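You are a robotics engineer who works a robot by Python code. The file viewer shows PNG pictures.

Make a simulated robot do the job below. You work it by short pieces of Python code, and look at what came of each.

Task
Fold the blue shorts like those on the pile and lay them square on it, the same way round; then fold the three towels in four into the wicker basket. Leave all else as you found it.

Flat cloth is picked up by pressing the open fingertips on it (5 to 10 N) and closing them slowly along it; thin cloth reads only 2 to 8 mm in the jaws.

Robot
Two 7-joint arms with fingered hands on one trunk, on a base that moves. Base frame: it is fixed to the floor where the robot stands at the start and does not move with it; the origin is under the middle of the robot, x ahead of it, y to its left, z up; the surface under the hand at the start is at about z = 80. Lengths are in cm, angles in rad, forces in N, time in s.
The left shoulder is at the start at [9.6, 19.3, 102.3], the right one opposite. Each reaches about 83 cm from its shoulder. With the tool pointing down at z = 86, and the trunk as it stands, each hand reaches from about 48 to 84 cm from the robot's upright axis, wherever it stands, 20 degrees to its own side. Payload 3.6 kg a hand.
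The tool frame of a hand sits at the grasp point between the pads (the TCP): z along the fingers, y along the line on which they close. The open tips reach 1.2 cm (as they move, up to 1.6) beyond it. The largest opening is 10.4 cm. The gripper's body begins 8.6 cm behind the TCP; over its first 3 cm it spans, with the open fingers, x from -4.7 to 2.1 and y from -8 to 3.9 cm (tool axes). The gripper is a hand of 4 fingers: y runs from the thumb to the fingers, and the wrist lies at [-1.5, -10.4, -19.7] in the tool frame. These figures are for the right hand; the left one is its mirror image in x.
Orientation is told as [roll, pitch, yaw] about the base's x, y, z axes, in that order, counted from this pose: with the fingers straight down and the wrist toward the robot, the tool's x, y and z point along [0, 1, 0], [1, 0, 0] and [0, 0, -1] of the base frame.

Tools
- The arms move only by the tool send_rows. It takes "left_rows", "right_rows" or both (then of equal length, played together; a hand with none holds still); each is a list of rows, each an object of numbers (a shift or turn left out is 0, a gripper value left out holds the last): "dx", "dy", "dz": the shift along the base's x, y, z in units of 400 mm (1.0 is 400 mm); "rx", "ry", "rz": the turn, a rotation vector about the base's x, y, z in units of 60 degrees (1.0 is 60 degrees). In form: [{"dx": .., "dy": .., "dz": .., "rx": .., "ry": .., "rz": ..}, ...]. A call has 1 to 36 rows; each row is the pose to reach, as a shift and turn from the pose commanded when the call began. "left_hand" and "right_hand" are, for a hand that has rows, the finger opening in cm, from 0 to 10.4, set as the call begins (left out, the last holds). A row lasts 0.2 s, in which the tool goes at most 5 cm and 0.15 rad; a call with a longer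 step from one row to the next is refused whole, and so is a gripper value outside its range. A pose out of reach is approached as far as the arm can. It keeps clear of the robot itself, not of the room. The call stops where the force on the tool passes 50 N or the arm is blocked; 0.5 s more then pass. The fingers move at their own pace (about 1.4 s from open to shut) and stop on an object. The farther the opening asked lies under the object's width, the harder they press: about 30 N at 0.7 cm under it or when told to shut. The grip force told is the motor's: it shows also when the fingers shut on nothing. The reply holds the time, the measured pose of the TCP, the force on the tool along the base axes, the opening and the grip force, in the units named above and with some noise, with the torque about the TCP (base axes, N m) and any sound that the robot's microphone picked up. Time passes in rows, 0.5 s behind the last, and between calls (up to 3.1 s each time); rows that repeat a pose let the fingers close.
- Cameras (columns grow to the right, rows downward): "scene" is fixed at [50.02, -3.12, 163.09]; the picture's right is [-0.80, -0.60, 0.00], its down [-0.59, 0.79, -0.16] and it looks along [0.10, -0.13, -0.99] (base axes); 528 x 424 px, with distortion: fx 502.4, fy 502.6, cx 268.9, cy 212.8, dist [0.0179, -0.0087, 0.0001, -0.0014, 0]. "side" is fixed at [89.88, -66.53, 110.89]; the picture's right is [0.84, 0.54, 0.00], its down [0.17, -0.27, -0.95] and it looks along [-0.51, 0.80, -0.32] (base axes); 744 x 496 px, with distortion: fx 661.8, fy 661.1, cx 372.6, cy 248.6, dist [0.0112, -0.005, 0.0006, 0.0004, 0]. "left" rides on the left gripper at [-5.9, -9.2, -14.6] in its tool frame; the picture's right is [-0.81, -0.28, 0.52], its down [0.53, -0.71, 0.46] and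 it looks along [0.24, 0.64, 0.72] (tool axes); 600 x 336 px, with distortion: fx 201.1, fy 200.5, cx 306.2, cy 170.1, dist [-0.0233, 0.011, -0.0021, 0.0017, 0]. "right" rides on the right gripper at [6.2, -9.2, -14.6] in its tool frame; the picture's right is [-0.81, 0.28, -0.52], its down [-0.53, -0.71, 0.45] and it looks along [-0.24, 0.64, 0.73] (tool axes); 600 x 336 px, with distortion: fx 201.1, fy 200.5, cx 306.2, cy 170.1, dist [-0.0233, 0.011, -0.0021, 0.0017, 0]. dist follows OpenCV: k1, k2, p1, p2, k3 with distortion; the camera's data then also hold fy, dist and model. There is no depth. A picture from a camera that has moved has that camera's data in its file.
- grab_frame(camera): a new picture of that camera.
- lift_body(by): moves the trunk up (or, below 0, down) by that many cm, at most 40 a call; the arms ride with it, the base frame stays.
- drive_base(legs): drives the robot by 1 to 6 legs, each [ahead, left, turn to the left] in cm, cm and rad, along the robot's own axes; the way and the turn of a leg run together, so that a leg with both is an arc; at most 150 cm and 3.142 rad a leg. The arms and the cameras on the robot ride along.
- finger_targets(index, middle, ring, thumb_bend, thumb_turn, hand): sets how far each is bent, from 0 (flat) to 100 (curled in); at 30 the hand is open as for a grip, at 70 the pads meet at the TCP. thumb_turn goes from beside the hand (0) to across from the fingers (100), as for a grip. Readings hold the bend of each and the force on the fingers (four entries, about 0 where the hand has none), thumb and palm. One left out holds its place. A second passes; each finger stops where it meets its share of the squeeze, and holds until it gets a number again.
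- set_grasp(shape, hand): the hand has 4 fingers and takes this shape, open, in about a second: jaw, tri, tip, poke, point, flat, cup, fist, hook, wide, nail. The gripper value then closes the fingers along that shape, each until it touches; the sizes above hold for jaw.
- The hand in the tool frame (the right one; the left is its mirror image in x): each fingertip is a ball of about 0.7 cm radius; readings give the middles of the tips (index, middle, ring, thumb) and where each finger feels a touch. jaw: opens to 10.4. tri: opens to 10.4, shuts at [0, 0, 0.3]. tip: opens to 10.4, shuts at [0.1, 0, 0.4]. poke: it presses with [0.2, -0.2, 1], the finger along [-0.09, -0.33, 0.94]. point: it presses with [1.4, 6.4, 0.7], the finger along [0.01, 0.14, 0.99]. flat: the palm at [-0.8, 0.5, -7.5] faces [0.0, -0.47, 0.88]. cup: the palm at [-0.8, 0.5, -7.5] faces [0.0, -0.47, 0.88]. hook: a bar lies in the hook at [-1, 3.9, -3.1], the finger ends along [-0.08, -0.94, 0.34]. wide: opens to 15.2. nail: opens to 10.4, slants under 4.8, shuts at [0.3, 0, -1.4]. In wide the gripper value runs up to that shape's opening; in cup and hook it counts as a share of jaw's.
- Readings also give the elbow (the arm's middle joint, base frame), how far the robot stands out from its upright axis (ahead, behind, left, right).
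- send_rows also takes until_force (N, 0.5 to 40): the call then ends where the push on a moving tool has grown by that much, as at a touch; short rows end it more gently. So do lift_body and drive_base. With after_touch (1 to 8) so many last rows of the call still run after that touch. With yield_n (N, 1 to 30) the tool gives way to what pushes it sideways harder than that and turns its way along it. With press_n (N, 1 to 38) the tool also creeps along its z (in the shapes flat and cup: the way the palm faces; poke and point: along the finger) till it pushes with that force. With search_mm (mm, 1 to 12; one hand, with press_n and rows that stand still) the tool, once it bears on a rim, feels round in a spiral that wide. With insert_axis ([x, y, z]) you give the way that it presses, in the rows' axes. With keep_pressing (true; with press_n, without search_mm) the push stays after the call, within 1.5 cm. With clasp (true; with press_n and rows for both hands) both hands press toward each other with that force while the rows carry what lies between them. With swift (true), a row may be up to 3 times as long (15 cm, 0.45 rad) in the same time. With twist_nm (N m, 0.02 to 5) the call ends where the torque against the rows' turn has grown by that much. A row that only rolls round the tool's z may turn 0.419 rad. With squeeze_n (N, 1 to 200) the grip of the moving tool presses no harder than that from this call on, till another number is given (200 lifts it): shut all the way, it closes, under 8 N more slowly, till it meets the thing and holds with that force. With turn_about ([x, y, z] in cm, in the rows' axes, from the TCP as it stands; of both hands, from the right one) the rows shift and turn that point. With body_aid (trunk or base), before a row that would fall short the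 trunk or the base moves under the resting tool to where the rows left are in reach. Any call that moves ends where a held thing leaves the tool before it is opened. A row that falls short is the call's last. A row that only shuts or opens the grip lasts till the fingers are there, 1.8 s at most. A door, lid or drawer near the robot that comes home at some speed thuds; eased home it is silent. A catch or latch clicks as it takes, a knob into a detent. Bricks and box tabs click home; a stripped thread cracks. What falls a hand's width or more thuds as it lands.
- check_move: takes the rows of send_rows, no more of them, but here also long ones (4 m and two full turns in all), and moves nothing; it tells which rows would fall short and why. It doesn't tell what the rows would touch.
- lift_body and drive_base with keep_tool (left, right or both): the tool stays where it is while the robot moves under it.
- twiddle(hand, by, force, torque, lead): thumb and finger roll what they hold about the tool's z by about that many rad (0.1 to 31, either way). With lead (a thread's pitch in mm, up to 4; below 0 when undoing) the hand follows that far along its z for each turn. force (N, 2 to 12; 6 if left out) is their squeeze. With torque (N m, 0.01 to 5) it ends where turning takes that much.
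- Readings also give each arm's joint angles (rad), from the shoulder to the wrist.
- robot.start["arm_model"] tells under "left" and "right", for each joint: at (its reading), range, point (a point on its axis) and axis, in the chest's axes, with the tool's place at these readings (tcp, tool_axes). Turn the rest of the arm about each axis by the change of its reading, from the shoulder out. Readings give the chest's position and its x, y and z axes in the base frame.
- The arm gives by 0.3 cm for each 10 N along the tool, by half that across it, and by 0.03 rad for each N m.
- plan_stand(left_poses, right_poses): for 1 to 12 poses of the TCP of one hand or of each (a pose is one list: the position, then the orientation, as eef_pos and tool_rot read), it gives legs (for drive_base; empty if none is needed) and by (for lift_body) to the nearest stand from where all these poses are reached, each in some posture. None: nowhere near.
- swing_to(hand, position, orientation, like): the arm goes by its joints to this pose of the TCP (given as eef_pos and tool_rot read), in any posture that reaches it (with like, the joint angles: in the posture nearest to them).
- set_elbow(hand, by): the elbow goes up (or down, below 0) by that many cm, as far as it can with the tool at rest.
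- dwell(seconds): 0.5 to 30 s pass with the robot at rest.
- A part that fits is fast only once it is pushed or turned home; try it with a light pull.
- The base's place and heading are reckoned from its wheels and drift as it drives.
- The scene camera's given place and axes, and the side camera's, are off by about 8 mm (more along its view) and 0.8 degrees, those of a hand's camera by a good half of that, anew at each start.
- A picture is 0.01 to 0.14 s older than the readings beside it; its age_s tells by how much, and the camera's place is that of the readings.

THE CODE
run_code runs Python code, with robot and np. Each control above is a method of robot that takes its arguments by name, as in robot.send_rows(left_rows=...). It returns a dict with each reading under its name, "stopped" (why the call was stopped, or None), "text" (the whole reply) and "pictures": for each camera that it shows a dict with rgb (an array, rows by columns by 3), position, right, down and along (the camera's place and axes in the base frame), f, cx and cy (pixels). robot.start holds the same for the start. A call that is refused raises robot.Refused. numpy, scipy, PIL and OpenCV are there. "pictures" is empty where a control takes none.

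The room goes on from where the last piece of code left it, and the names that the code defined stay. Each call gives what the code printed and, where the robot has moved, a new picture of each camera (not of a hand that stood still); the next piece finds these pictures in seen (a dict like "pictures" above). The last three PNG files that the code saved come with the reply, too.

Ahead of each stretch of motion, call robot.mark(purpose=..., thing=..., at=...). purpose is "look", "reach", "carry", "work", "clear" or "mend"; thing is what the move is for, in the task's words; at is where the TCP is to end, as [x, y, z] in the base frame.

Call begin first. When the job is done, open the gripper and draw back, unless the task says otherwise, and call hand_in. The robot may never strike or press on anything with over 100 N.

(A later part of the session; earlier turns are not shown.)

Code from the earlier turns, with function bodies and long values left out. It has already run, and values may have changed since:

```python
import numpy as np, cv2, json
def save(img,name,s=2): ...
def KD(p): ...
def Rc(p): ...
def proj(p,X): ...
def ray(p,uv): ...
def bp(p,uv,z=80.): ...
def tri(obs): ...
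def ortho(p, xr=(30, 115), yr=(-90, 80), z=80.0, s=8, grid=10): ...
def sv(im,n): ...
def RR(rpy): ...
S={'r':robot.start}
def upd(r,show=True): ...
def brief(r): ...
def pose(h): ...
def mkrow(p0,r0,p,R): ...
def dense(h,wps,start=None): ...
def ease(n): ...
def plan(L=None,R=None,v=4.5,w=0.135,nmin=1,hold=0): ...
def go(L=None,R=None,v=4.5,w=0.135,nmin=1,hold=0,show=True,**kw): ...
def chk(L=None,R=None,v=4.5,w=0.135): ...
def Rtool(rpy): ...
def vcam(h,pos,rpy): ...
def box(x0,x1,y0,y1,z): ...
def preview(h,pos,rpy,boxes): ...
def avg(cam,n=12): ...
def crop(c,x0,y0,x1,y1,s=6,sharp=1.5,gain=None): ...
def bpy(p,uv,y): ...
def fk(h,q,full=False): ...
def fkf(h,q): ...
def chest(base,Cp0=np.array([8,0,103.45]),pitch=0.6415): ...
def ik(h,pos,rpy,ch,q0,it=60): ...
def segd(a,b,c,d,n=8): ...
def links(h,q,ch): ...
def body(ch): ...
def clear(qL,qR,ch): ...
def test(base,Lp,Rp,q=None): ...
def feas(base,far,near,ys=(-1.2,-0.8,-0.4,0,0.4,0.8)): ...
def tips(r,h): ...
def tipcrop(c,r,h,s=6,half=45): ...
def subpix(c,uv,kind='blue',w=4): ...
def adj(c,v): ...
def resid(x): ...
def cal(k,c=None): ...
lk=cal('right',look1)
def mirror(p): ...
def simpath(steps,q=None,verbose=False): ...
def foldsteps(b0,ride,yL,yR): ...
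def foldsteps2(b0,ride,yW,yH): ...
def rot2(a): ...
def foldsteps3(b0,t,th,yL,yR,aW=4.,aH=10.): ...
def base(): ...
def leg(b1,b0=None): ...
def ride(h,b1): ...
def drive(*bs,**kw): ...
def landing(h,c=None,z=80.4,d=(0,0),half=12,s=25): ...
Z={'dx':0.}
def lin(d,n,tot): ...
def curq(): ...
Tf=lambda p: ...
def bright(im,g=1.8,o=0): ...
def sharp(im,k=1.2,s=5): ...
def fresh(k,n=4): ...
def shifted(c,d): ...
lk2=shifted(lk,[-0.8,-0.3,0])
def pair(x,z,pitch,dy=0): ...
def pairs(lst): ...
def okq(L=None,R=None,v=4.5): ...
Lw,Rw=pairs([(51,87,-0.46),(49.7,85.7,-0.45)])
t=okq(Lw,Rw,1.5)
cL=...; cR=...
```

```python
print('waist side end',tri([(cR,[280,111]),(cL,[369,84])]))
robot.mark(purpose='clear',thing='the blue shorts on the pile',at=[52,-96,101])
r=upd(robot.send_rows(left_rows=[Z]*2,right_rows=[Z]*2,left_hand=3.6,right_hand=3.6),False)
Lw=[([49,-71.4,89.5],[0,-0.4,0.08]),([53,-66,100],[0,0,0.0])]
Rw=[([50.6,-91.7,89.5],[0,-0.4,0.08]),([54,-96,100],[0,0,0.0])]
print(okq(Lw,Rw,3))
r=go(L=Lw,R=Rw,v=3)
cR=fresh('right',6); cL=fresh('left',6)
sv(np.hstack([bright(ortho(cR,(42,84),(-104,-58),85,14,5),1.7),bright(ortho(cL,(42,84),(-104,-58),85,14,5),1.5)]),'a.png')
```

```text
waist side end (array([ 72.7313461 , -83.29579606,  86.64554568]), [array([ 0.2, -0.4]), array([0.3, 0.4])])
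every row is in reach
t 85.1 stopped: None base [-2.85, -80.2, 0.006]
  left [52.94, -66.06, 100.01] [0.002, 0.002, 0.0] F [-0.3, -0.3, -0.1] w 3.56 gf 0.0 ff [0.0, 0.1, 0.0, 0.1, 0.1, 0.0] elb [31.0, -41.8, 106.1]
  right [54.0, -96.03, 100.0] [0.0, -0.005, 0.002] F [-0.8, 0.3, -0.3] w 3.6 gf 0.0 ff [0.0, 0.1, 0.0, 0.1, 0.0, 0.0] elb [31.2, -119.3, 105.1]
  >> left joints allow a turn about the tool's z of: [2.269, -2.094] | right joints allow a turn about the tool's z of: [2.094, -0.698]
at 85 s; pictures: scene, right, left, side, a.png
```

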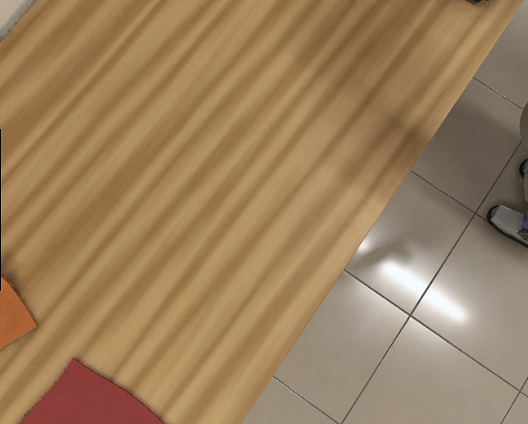

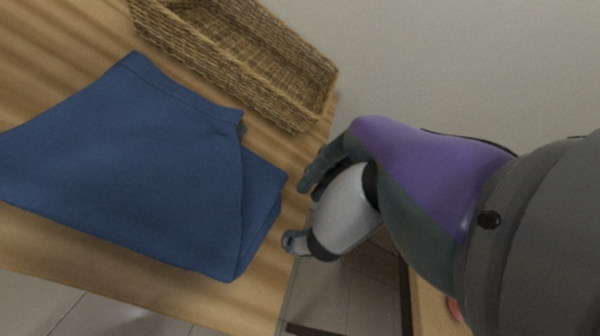

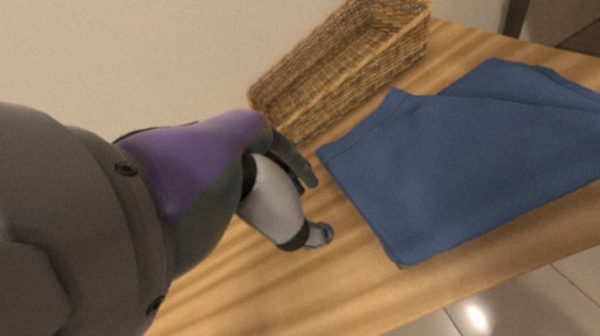

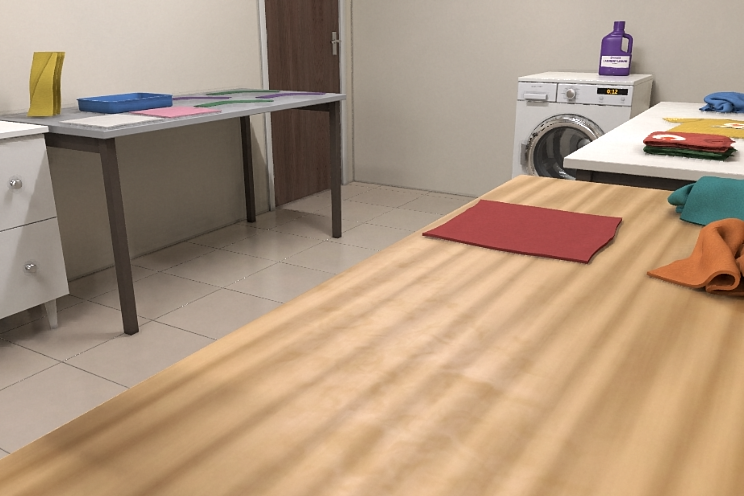

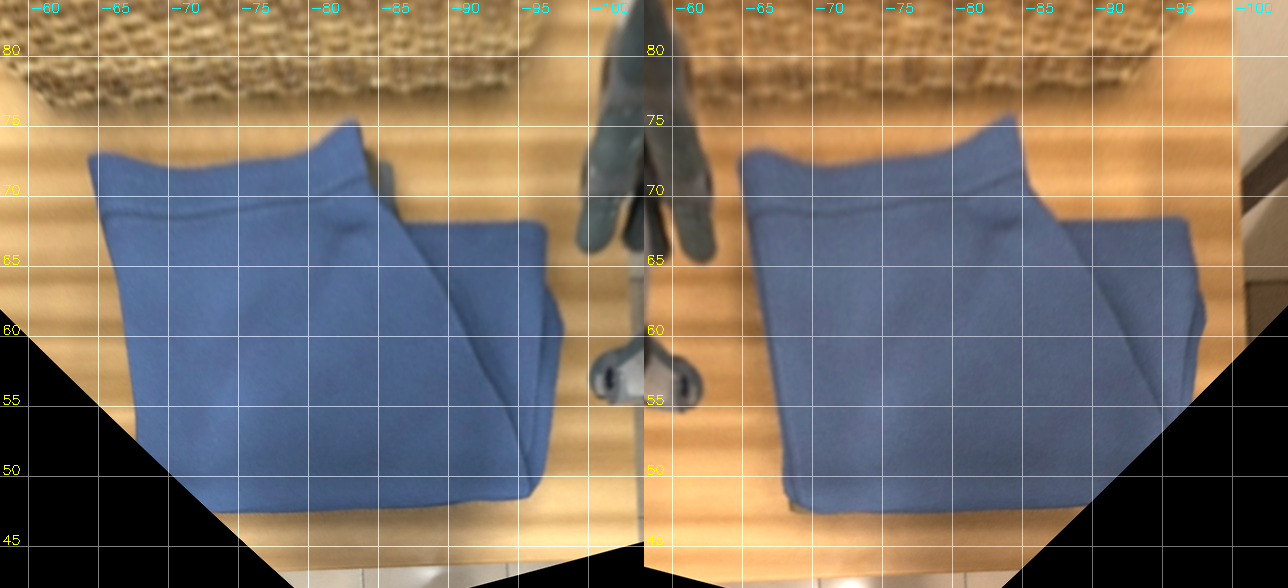

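```python
cR=fresh('right',16); cL=fresh('left',16)
sv(crop(cR,100,35,310,295,4,1.2,(10,2.6)),'a.png')
sv(crop(cL,305,45,600,280,4,1.2,(10,2.2)),'b.png')
for n,a,b in(('waist side',[243,112],[393,87]),('waist fold',[134,50],[316,153]),('hem corner',[288,176],[493,58]),('bulge',[281,205],[552,69])):
    print(n,tri([(cR,a),(cL,b)]))
```

```text
waist side (array([ 73.93143445, -83.75691179,  86.3528875 ]), [array([ 0.3, -0.5]), array([0.3, 0.5])])
waist fold (array([ 71.70090649, -65.18909517,  85.89291612]), [array([-0.4,  0.7]), array([-0.4, -0.6])])
hem corner (array([ 68.33285012, -97.13274041,  84.44686821]), [array([ 0.3, -0.5]), array([0.4, 0.5])])
bulge (array([ 61.13892622, -97.81061647,  85.44895262]), [array([-0.9,  1.6]), array([-1.8, -1.6])])
at 85 s; pictures: a.png, b.png
```

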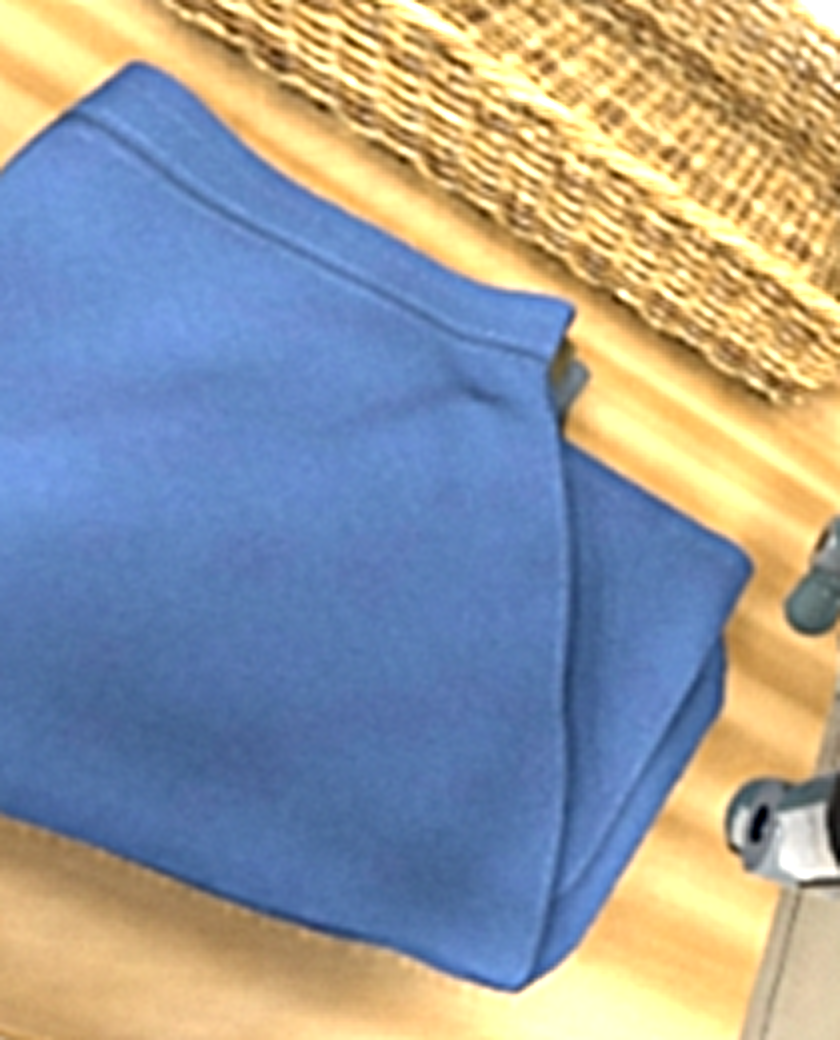

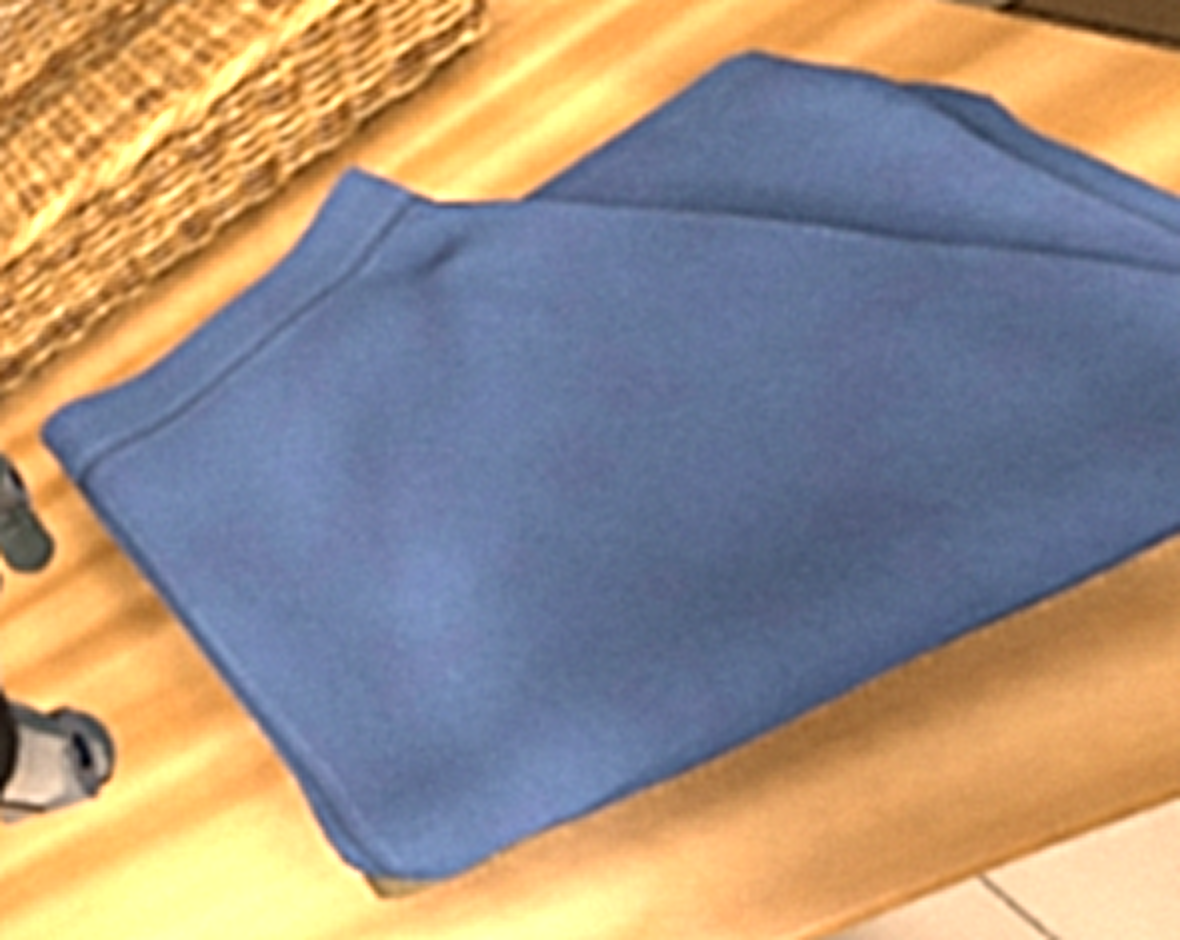

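```python
for z in (72,76,80): print(z,'neighbour table corners',bp(lk,[[243,61],[352,122]],z).round(0).tolist(),bp(cR,[[408,262],[416,330]],z).round(0).tolist())
print('table end',bp(cR,[[338,95],[296,255],[276,330]],80).round(1).tolist())
B=[box(48,74,-66,-97,84),box(60,69,-92,-99,83)]
c=[([64,-112,84],[0.0,0,0.0]),([66,-114,86],[0.5,0,0.0]),([68,-112,87],[0.7,0,-0.3]),([70,-110,88],[0.6,-0.2,0.2])]
ims=[preview('right',*x,B) for x in c]
for x in c: print(vcam('right',*x)['position'].round(1),okq(R=[([58,-108,97],None),x]))
sv(np.vstack([np.hstack(ims[:2]),np.hstack(ims[2:])]),'a.png')
```

```text
72 neighbour table corners [[121.0, -152.0, 72.0], [53.0, -149.0, 72.0]] [[74.0, -147.0, 72.0], [57.0, -149.0, 72.0]]
76 neighbour table corners [[114.0, -144.0, 76.0], [52.0, -141.0, 76.0]] [[71.0, -142.0, 76.0], [56.0, -143.0, 76.0]]
80 neighbour table corners [[107.0, -135.0, 80.0], [51.0, -133.0, 80.0]] [[69.0, -136.0, 80.0], [55.0, -138.0, 80.0]]
table end [[115.7, -102.7, 80.0], [57.2, -105.6, 80.0], [46.0, -106.2, 80.0]]
[  54.8 -105.7   98.6] every row is in reach
[  56.8 -115.5  101.8] every row is in reach
[  57.8 -113.7  102.2] every row is in reach
[  58.7 -115.4  101.4] right hand would fall short: row 8, 9, 10 (row 8: joint 7 at its end (1 is at the shoulder); short by 1.9 cm and 0.07 rad; another posture of the arm reaches the last pose; with body_aid the robot looks for a place from which the
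at 85 s; pictures: scene, side, a.png
```

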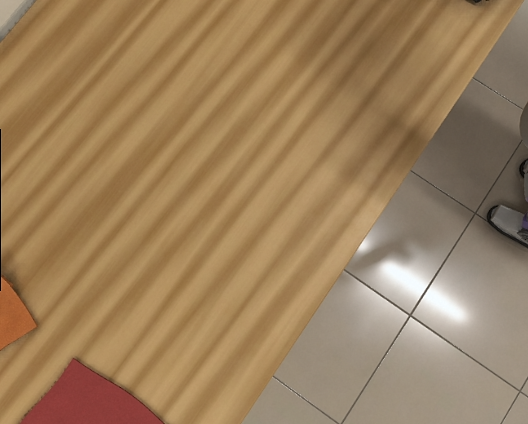

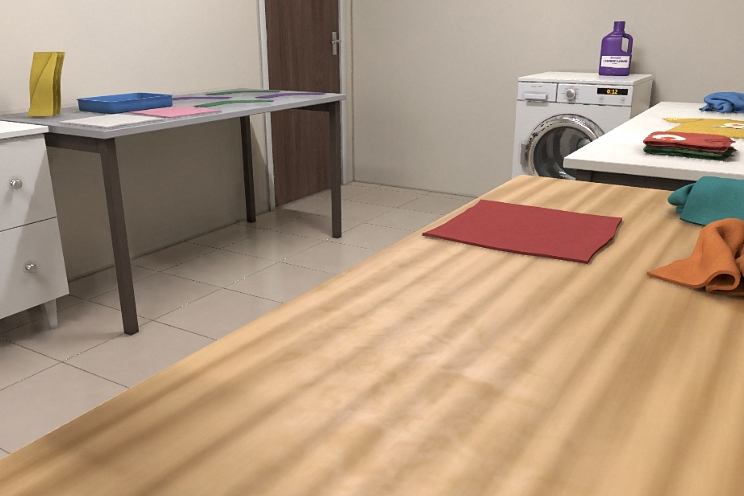

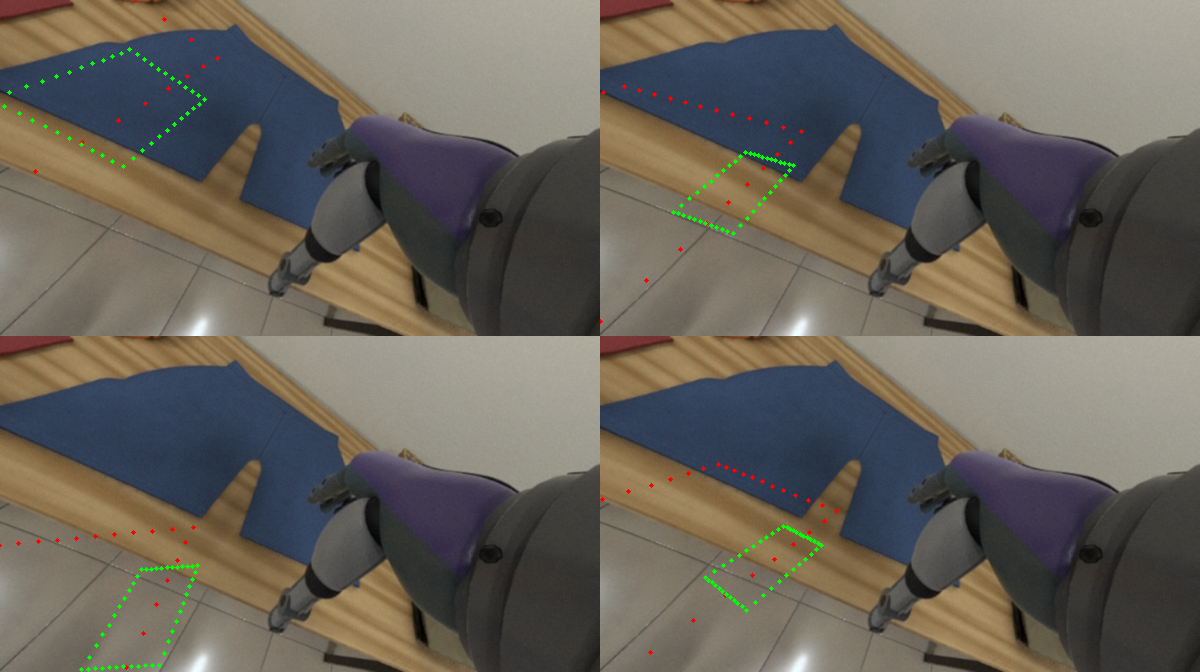

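```python
Rw=[([60,-111,95],[0.25,0,0]),([69,-116,80],[0.55,0,0])]
t=okq(R=Rw); print(t, vcam('right',*Rw[-1])['position'])
if t.startswith('every'):
    robot.mark(purpose='look',thing='the hem corner of the blue shorts on the pile',at=Rw[-1][0])
    r=go(R=Rw,v=4)
    cR=fresh('right',16); sideview=cR
    sv(crop(cR,0,40,300,320,4,1.2,(5,2.6)),'a.png')
```

```text
right hand would fall short: row 9, 10, 11 (row 9: joint 7 at its end (1 is at the shoulder); short by 2.0 cm and 0.035 rad; another posture of the arm reaches the last pose; with body_aid the robot looks for a place from which th [  59.77911848 -118.26942492   95.69722761]
at 85 s; pictures: scene, side
```

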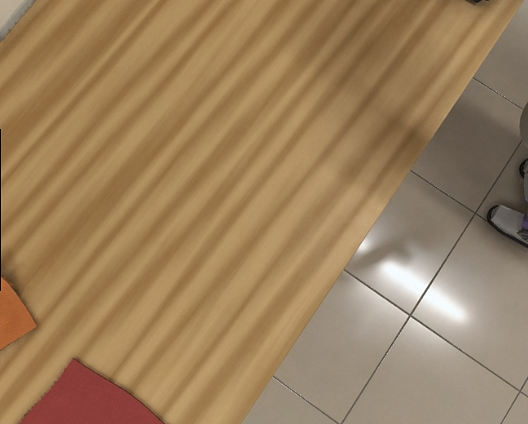

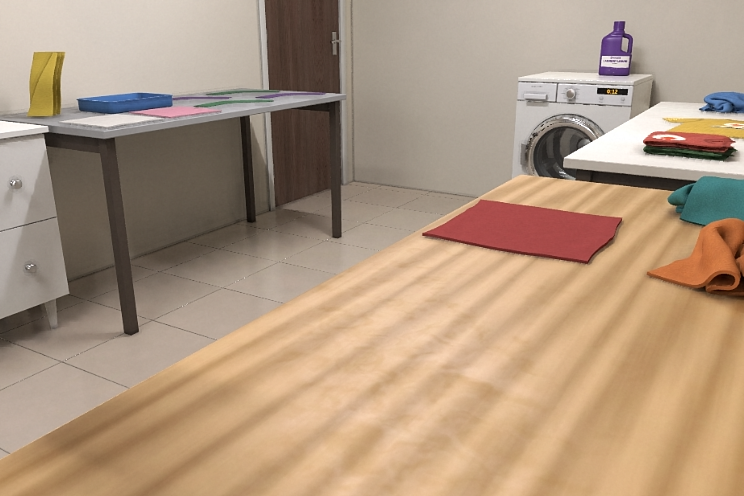

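```python
for tg in (([68,-118,80],[0.55,0,-0.3]),([67,-117,81],[0.5,0,-0.3]),([66,-114,86],[0.5,0,0.0])):
    Rw=[([60,-111,95],[0.25,0,-0.1]),tg]
    t=okq(R=Rw); print(t, vcam('right',*tg)['position'],proj(vcam('right',*tg),[[65,-97,83.5],[73,-84,84]]))
    if t.startswith('every'):
        robot.mark(purpose='look',thing='the hem corner of the blue shorts on the pile',at=tg[0])
        r=go(R=Rw,v=4)
        cR=fresh('right',16); sideview=cR
        sv(crop(cR,0,40,300,320,4,1.2,(5,2.6)),'a.png')
        break
```

```text
every row is in reach [  58.5202945  -117.44310763   95.69722761] [[ -20.59436776  222.65370201]
 [-107.3574598   134.18120731]]
t 87.9 stopped: None base [-2.85, -80.2, 0.006]
  left [52.95, -66.06, 100.01] [0.002, 0.002, 0.0] F [-0.3, -0.3, -0.2] w 3.56 gf 0.0 ff [0.0, 0.0, 0.0, 0.0, 0.1, 0.0] elb [31.0, -41.8, 106.1]
  right [68.01, -118.05, 79.96] [0.548, 0.009, -0.302] F [0.5, 0.0, 0.6] w 3.6 gf 0.1 ff [0.0, 0.0, 0.0, 0.1, 0.0, 0.1] elb [25.9, -123.4, 94.6]
  >> right joints allow a turn about the tool's z of: [1.222, 0.0]
at 88 s; pictures: scene, right, side, a.png
```

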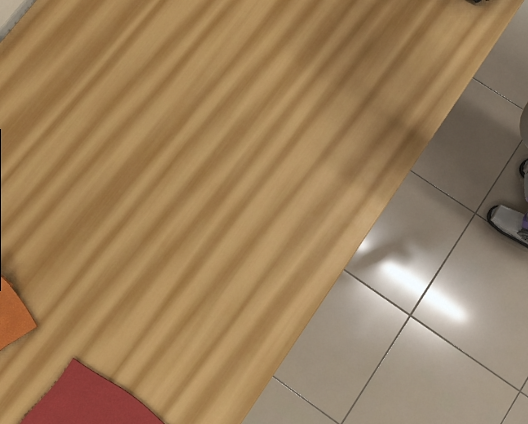

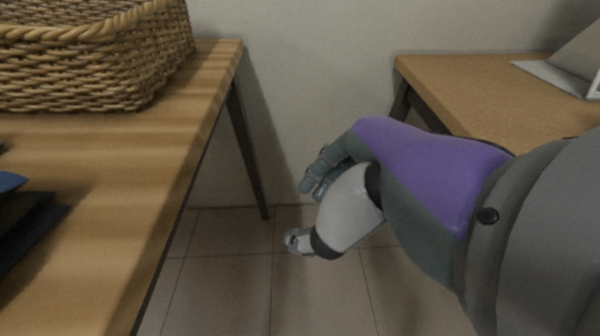

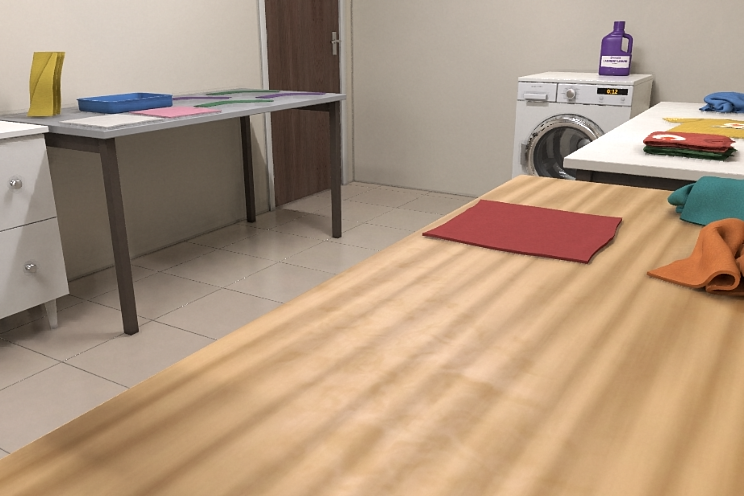

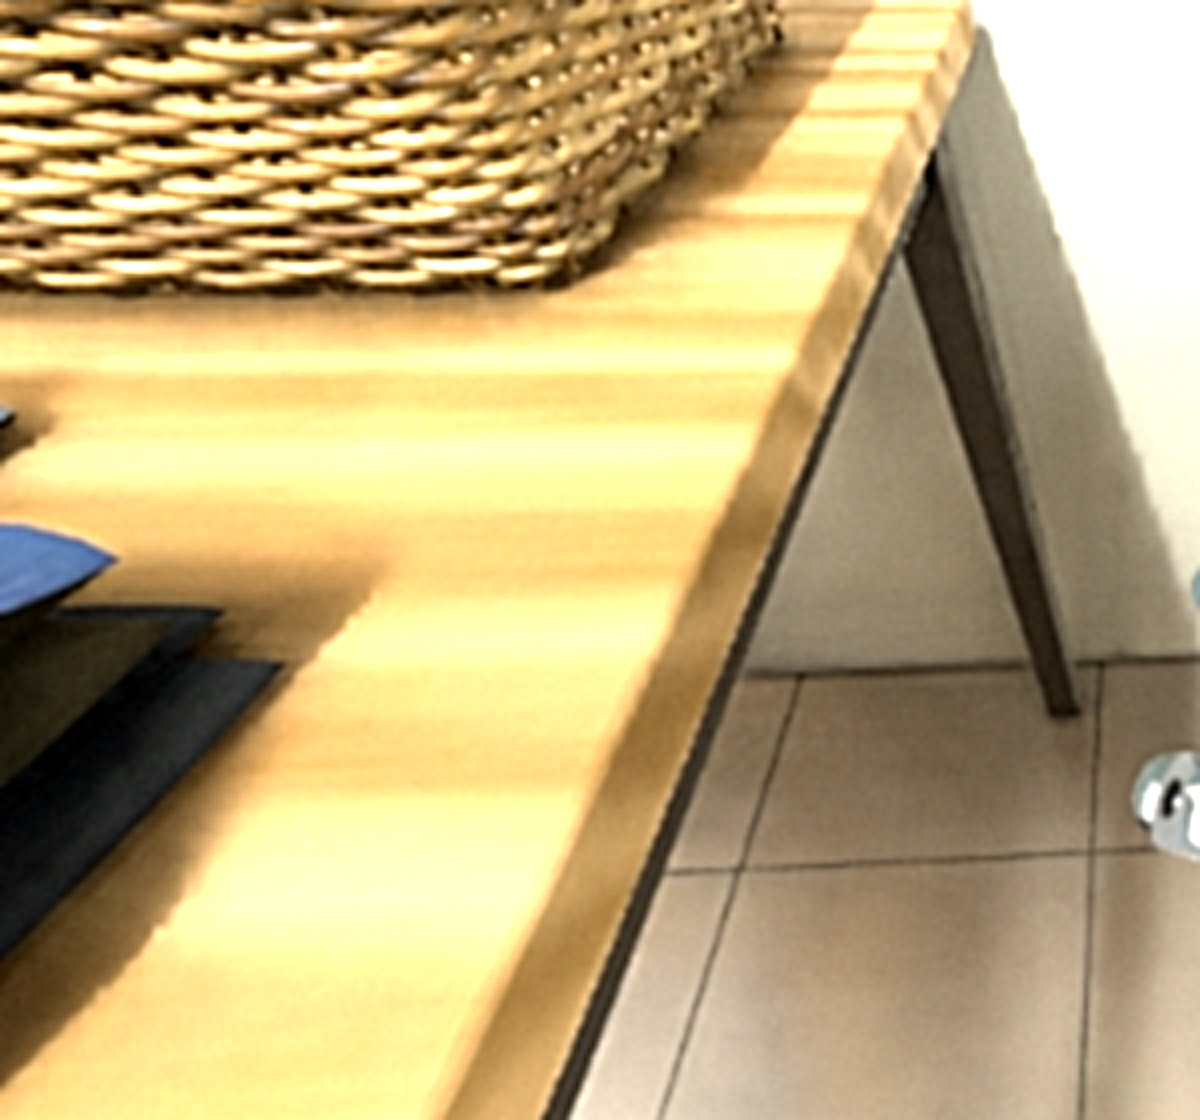

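```python
def chnow():
    r=S['r']; return np.array(r['chest position']),np.array(r['chest axes']).T
tg=np.array([[68,-98,83.5],[58,-97,83.5],[73,-84,84.5]]); res=[]; ch=chnow(); q=curq()['right']
for x in(56,60,64):
  for y in(-113,-117):
    for z in(78,82):
      for ro in(0.3,0.55,0.8):
        for pi in(0,0.2):
          for yw in(0,0.25,0.5):
            c=vcam('right',[x,y,z],[ro,pi,yw]); uv=proj(c,tg)
            if not((uv[:,0]>15)&(uv[:,0]<280)&(uv[:,1]>15)&(uv[:,1]<320)).all(): continue
            qq,e,el=ik('right',[x,y,z],[ro,pi,yw],ch,q,25)
            if e>0.2 or qq[6]<-2.9: continue
            d=c['position']-[63,-97,83.5]; res.append((round(float(np.degrees(np.arctan2(d[2],-d[1]))),1),x,y,z,ro,pi,yw,int(el[2]),c['position'].round().tolist()))
for x in sorted(res)[:8]: print(x)
```

```text
(29.2, 56, -113, 78, 0.55, 0, 0, 95, [47.0, -115.0, 94.0])
(32.7, 60, -113, 78, 0.55, 0.2, 0, 94, [54.0, -115.0, 95.0])
(33.6, 56, -113, 82, 0.8, 0.2, 0, 94, [50.0, -119.0, 98.0])
(35.2, 56, -117, 82, 0.55, 0.2, 0, 96, [50.0, -119.0, 99.0])
(37.9, 56, -113, 82, 0.55, 0, 0, 96, [47.0, -115.0, 98.0])
(37.9, 60, -113, 82, 0.55, 0, 0, 95, [51.0, -115.0, 98.0])
(40.7, 56, -113, 82, 0.55, 0.2, 0, 96, [50.0, -115.0, 99.0])
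(40.7, 60, -113, 82, 0.55, 0.2, 0, 95, [54.0, -115.0, 99.0])
at 88 s; pictures: none, as the robot has not moved
```

```python
tgp=([57,-114,78.5],[0.55,0.08,0])
t=okq(R=[tgp]); print(t,proj(vcam('right',*tgp),tg).round())
if t.startswith('every'):
    robot.mark(purpose='look',thing='the hem corner of the blue shorts on the pile',at=tgp[0])
    r=go(R=[tgp],v=3.5)
    cR=fresh('right',16); sideview2=cR
    sv(crop(cR,0,40,260,320,4,1.2,(3,3.0)),'a.png')
```

```text
every row is in reach [[201.  72.]
 [126. 124.]
 [132.  35.]]
t 89.5 stopped: None base [-2.85, -80.2, 0.006]
  left [52.94, -66.05, 100.01] [0.002, 0.002, 0.0] F [-0.2, -0.1, 0.0] w 3.56 gf 0.0 ff [0.0, 0.0, 0.0, 0.0, 0.0, 0.0] elb [31.0, -41.8, 106.1]
  right [57.02, -113.91, 78.52] [0.545, 0.073, 0.0] F [0.7, 0.0, 1.0] w 3.6 gf 0.1 ff [0.0, 0.0, 0.0, 0.0, 0.1, 0.0] elb [18.9, -127.7, 95.0]
  >> right joints allow a turn about the tool's z of: [2.269, 0.0]
at 90 s; pictures: scene, right, side, a.png
```

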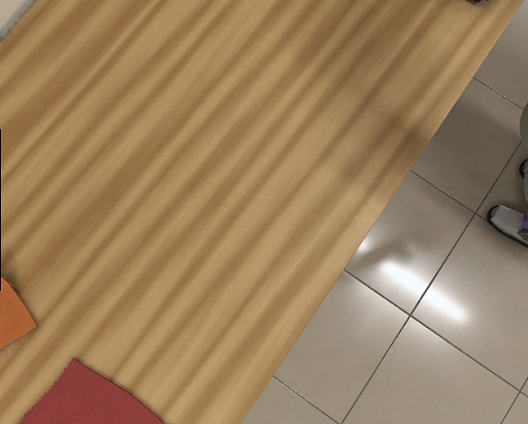

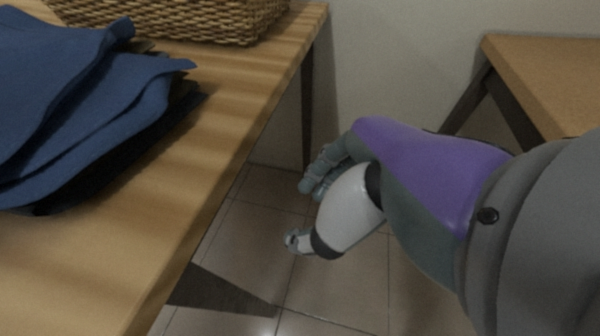

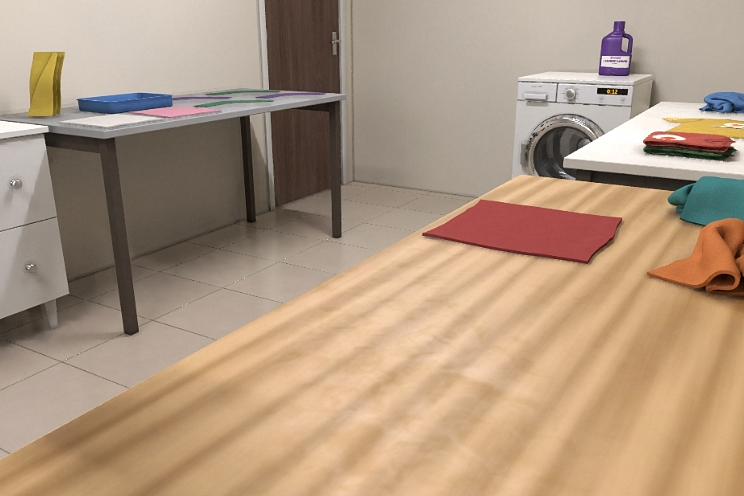

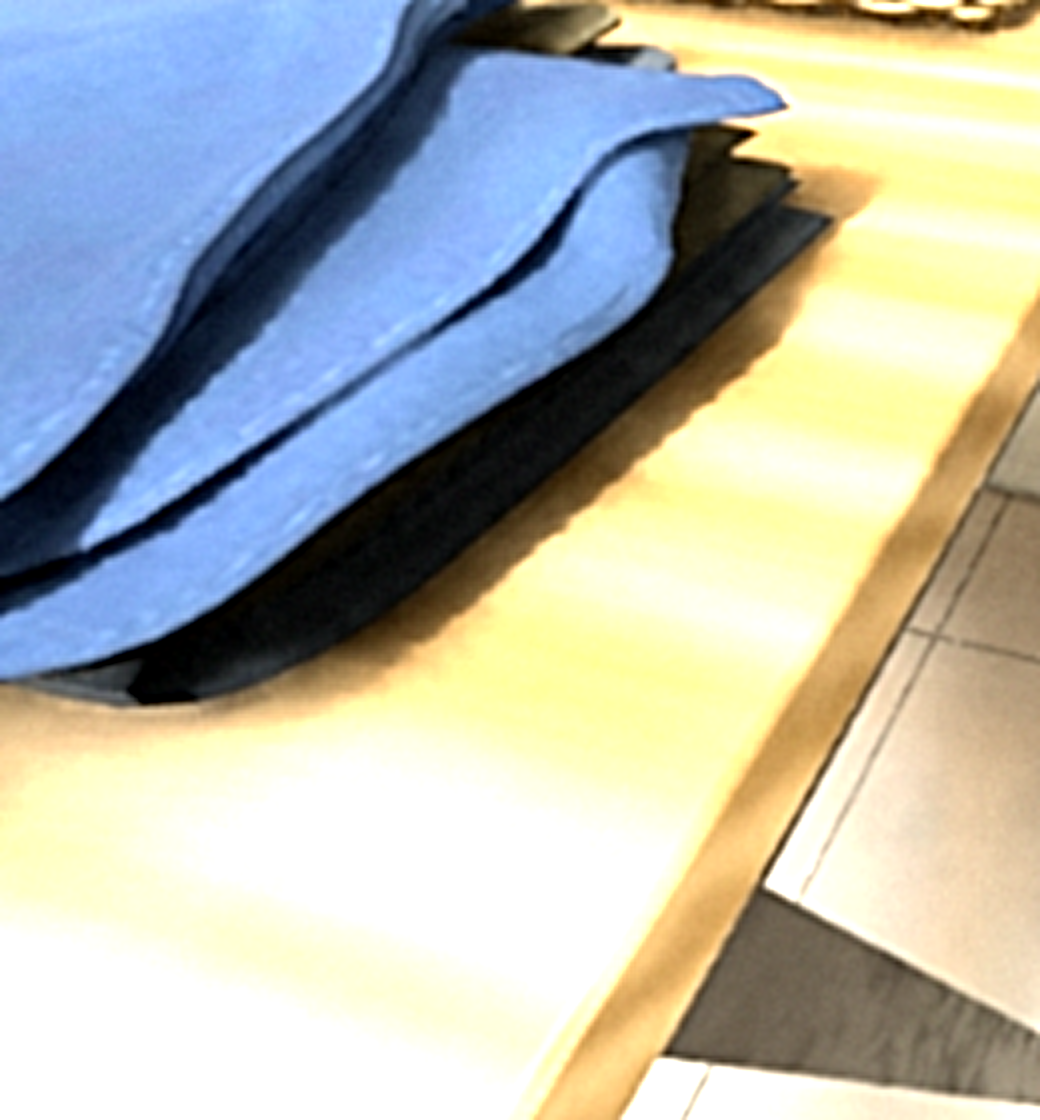

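```python
cT=cal('right',vcam('right',[54.0,-96.03,100.0],[0,-0.005,0.002])); sv2=sideview2; sv1=sideview
print('blue upper corner',tri([(sv2,[196.7,65.5]),(cT,[288,177]),(sv1,[29.3,180])]))
print('bulge',tri([(sv2,[166.5,108.7]),(cT,[280.5,210])]))
print('dark low corner',tri([(sv2,[208,94]),(sv1,[70.5,206])]),'dark upper',tri([(sv2,[199,85.5]),(sv1,[55.5,193])]))
print('olive low corner',tri([(sv2,[197,82.3]),(lk2,[265.5,135])]),'olive up',tri([(sv2,[188,73]),(lk2,[257.7,135])]))
# side seam of the lowest blue leg: intersect side rays with the outline seen from the top
top=ray(cT,[[280.5,210],[272,227],[262,245],[252,262],[244,274]])
side=ray(sv2,[[166,109],[155,122],[135,135],[112.5,149],[85,168],[57.5,189],[35,202],[5,209]])
def inter(d):
    best=None
    T=np.vstack([np.linspace(top[i],top[i+1],20) for i in range(4)])
    for t in T:
        t=t/np.linalg.norm(t); A=np.c_[d,-t]; s=np.linalg.lstsq(A,cT['position']-sv2['position'],rcond=None)[0]
        X=sv2['position']+d*s[0]; e=np.linalg.norm(X-cT['position']-t*s[1])
        if best is None or e<best[0]: best=(e,X)
    return round(best[0],2),best[1].round(1).tolist()
print([inter(d) for d in side])
sv(crop(sv2,20,0,230,130,6,1.2,(3,3.2)),'a.png')
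g=(np.clip(sv2['f32']/255,0,1)**0.5*255*1.3); cc=dict(sv2); cc['f32']=g; sv(crop(cc,0,50,220,230,5,1.0),'b.png')
```

```text
blue upper corner (array([ 68.53215088, -97.32752922,  83.67650709]), [array([0.3, 1.3]), array([ 0.3, -0.2]), array([-1.8, -0.8])])
bulge (array([ 61.51705859, -98.56633199,  83.14896714]), [array([ 1. , -1.9]), array([-0.8,  0.9])])
dark low corner (array([ 68.2883587 , -97.54801099,  80.31350054]), [array([0.3, 0.3]), array([-0.8, -0.3])]) dark upper (array([ 69.61385479, -95.36186847,  80.41205405]), [array([0.4, 0.4]), array([-1. , -0.4])])
olive low corner (array([ 67.49240783, -97.27796655,  82.20082887]), [array([-0.3,  0.9]), array([-0.1, -0.4])]) olive up (array([ 68.69031998, -95.31339108,  82.49906896]), [array([-0.3,  0.8]), array([-0.1, -0.4])])
[(np.float64(0.02), [61.2, -98.6, 83.1]), (np.float64(0.06), [59.5, -98.6, 82.9]), (np.float64(0.05), [57.5, -98.4, 83.0]), (np.float64(0.07), [55.5, -98.2, 83.1]), (np.float64(0.05), [53.4, -97.9, 83.2]), (np.float64(0.0), [51.5, -97.6, 83.0]), (np.float64(0.02), [50.3, -97.4, 83.1]), (np.float64(0.72), [49.5, -97.3, 83.7])]
at 90 s; pictures: a.png, b.png
```

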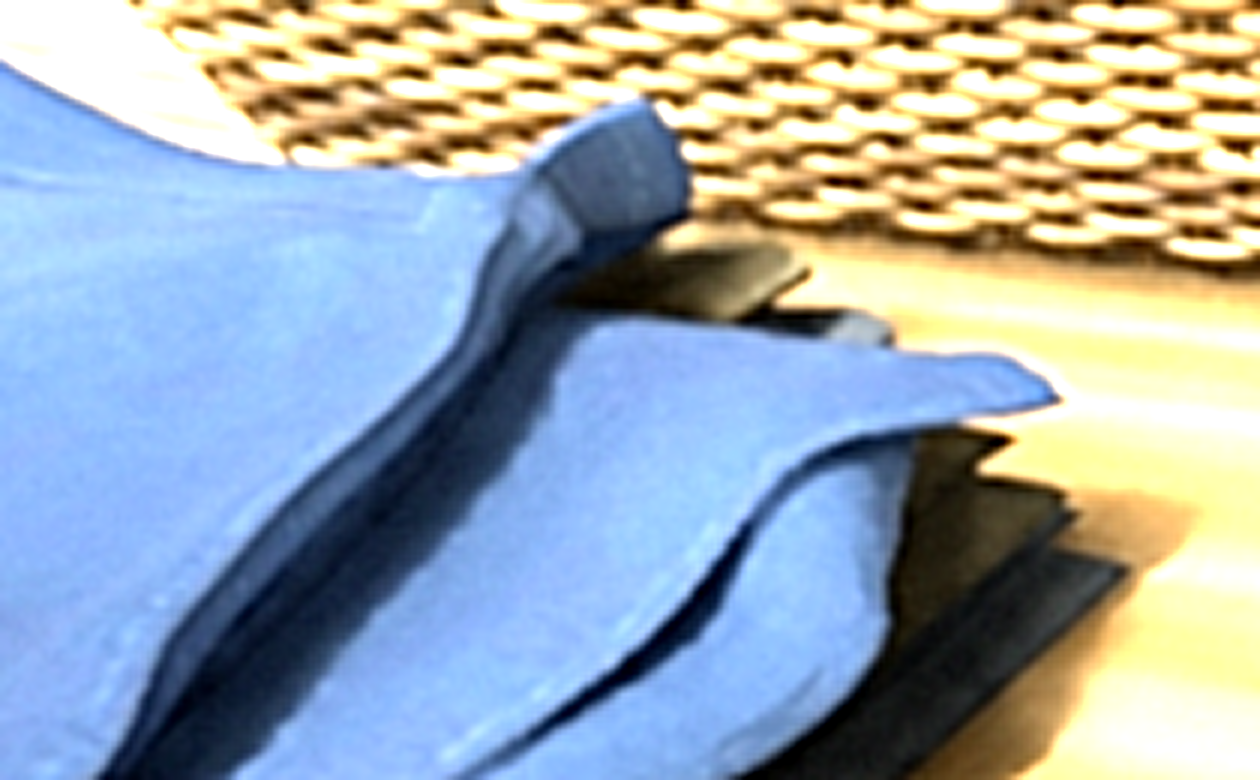

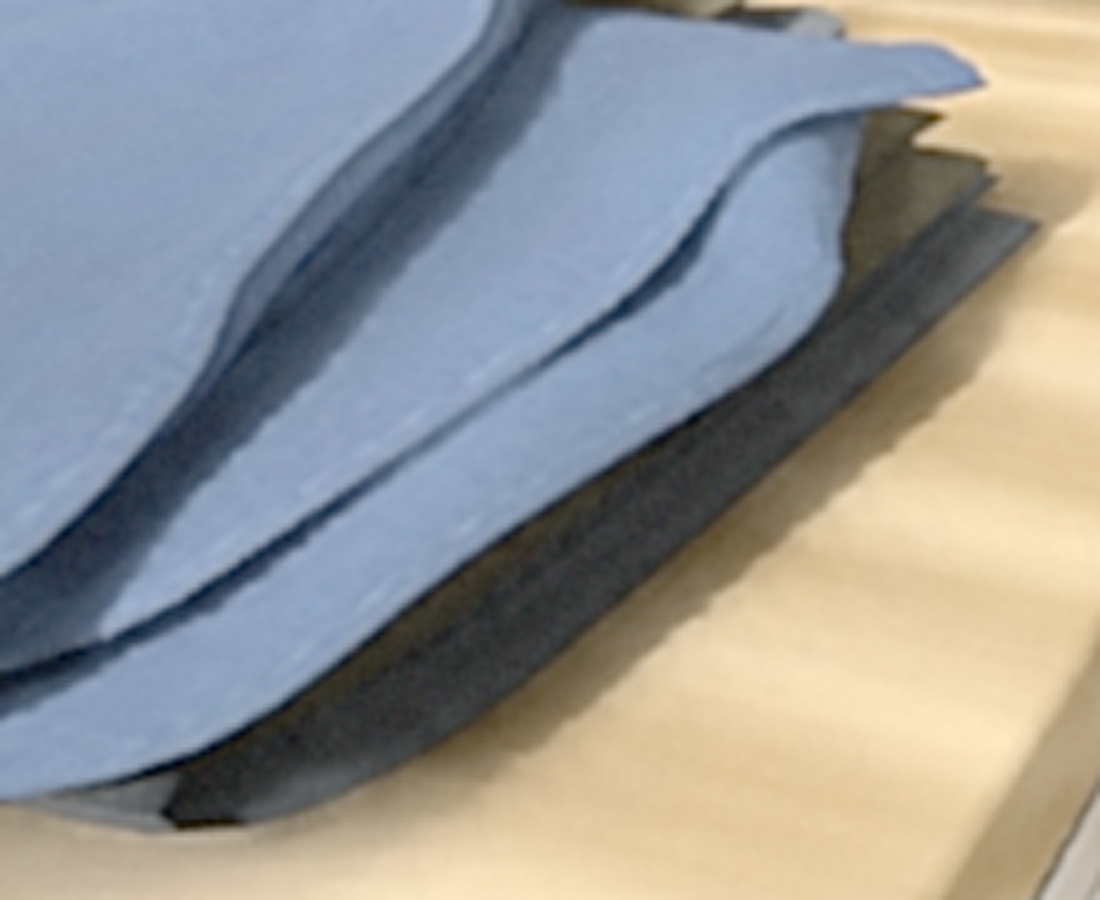

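```python
robot.mark(purpose='mend',thing='the curled-under hem corner of the blue shorts',at=[58,-100,83])
r=upd(robot.set_grasp(shape='hook',hand='right')); print(r['right_fingertips'],r['right_bend'])
for yw in(-1.2,-1.4,-1.57):
    print(yw,okq(R=[([57,-111,90],[0.3,0,-0.5]),([57.5,-102,88],[0,0,yw]),([57.5,-99,82],[0,0,yw]),([58,-92,84.5],None),([64,-92,85],None),([71,-100,85],None)]))
```

```text
t 91.1 stopped: None base [-2.85, -80.2, 0.006]
  left [52.95, -66.06, 100.01] [0.002, 0.002, 0.0] F [-0.3, -0.1, -0.2] w 3.56 gf 0.0 ff [0.1, 0.0, 0.0, 0.0, 0.1, 0.0] elb [31.0, -41.8, 106.1]
  right [57.04, -113.91, 78.52] [0.546, 0.073, 0.0] F [0.3, 0.1, 0.5] w 4.0 gf 0.0 ff [0.0, 0.0, 0.1, 0.0, 0.0, 0.0] elb [19.0, -127.7, 95.0]
[[0.75, 3.38, -1.61], [-1.11, 3.91, -0.81], [-2.88, 3.31, -1.54], [4.84, 4.86, -4.09]] [57.0, 49.0, 56.0, 34.0, 14.0]
-1.2 every row is in reach
-1.4 right hand would fall short: row 23, 24, 25 (row 23: the arm is stretched; short by 0.5 cm and 0.0 rad; the last pose is in reach with the trunk moved by -10.0 cm; with body_aid the robot looks for a place from which the rows are 
-1.57 right hand would fall short: row 23, 24, 25, 26 (row 23: the arm is stretched; short by 0.5 cm and 0.0 rad; no clear posture reaches the last pose from here; it does with the base 10.0 cm ahead and 0.0 to the left; it does with th
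at 91 s; pictures: scene, right, side
```

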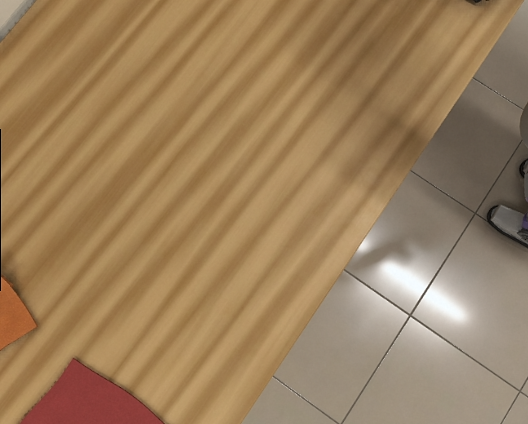

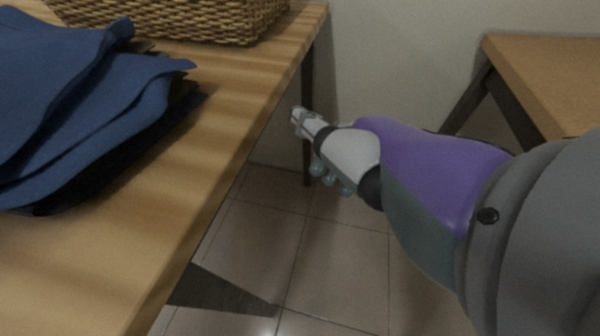

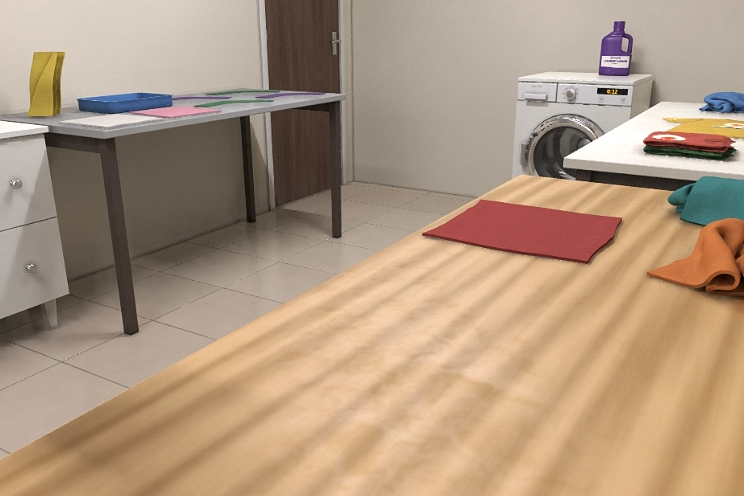

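```python
IDX=np.array([0.75,3.38,-1.61])
def at_tip(p,rpy,off=IDX): return (list(np.array(p,float)-Rtool(rpy)@off),rpy)
o=[0,0,-1.4]
Rw=[([57,-112,88],[0.3,0,-0.5]),at_tip([58.5,-104,87],[0.03,0,-1.3]),at_tip([58.5,-101.2,82.05],o)]
R2=[at_tip([58.5,-98.1,82.0],o),at_tip([58.5,-97.1,83.2],o),at_tip([58.5,-95.4,84.3],o),at_tip([58.7,-95,85.6],o)]
t=okq(R=Rw+R2); print(t)
if t.startswith('every'):
    r=go(R=Rw,v=4); print(tips(r,'right').round(1))
    cR=fresh('right',8); cL=fresh('left',8)
    sv(np.hstack([crop(cR,150,60,400,300,3,1.0,(5,2.6)),crop(cL,400,0,600,180,4,1.0,(5,2.0))]),'a.png')
```

```text
every row is in reach
t 94.4 stopped: None base [-2.85, -80.2, 0.006]
  left [52.95, -66.06, 100.0] [0.002, 0.002, 0.0] F [-0.2, -0.2, -0.3] w 3.56 gf 0.0 ff [0.1, 0.0, 0.0, 0.0, 0.0, 0.1] elb [31.0, -41.8, 106.1]
  right [57.18, -98.08, 80.4] [0.005, 0.0, -1.4] F [0.3, 0.0, -1.8] w 4.0 gf 0.0 ff [0.0, 0.0, 0.1, 0.0, 0.0, 0.0] elb [36.2, -110.7, 103.9]
  >> right joints allow a turn about the tool's z of: [1.396, -1.92]
[[  58.6 -101.2   82.1]
 [  56.7 -101.9   81.5]
 [  54.9 -101.7   82. ]
 [  63.  -102.    84.6]]
at 94 s; pictures: scene, right, side, a.png
```

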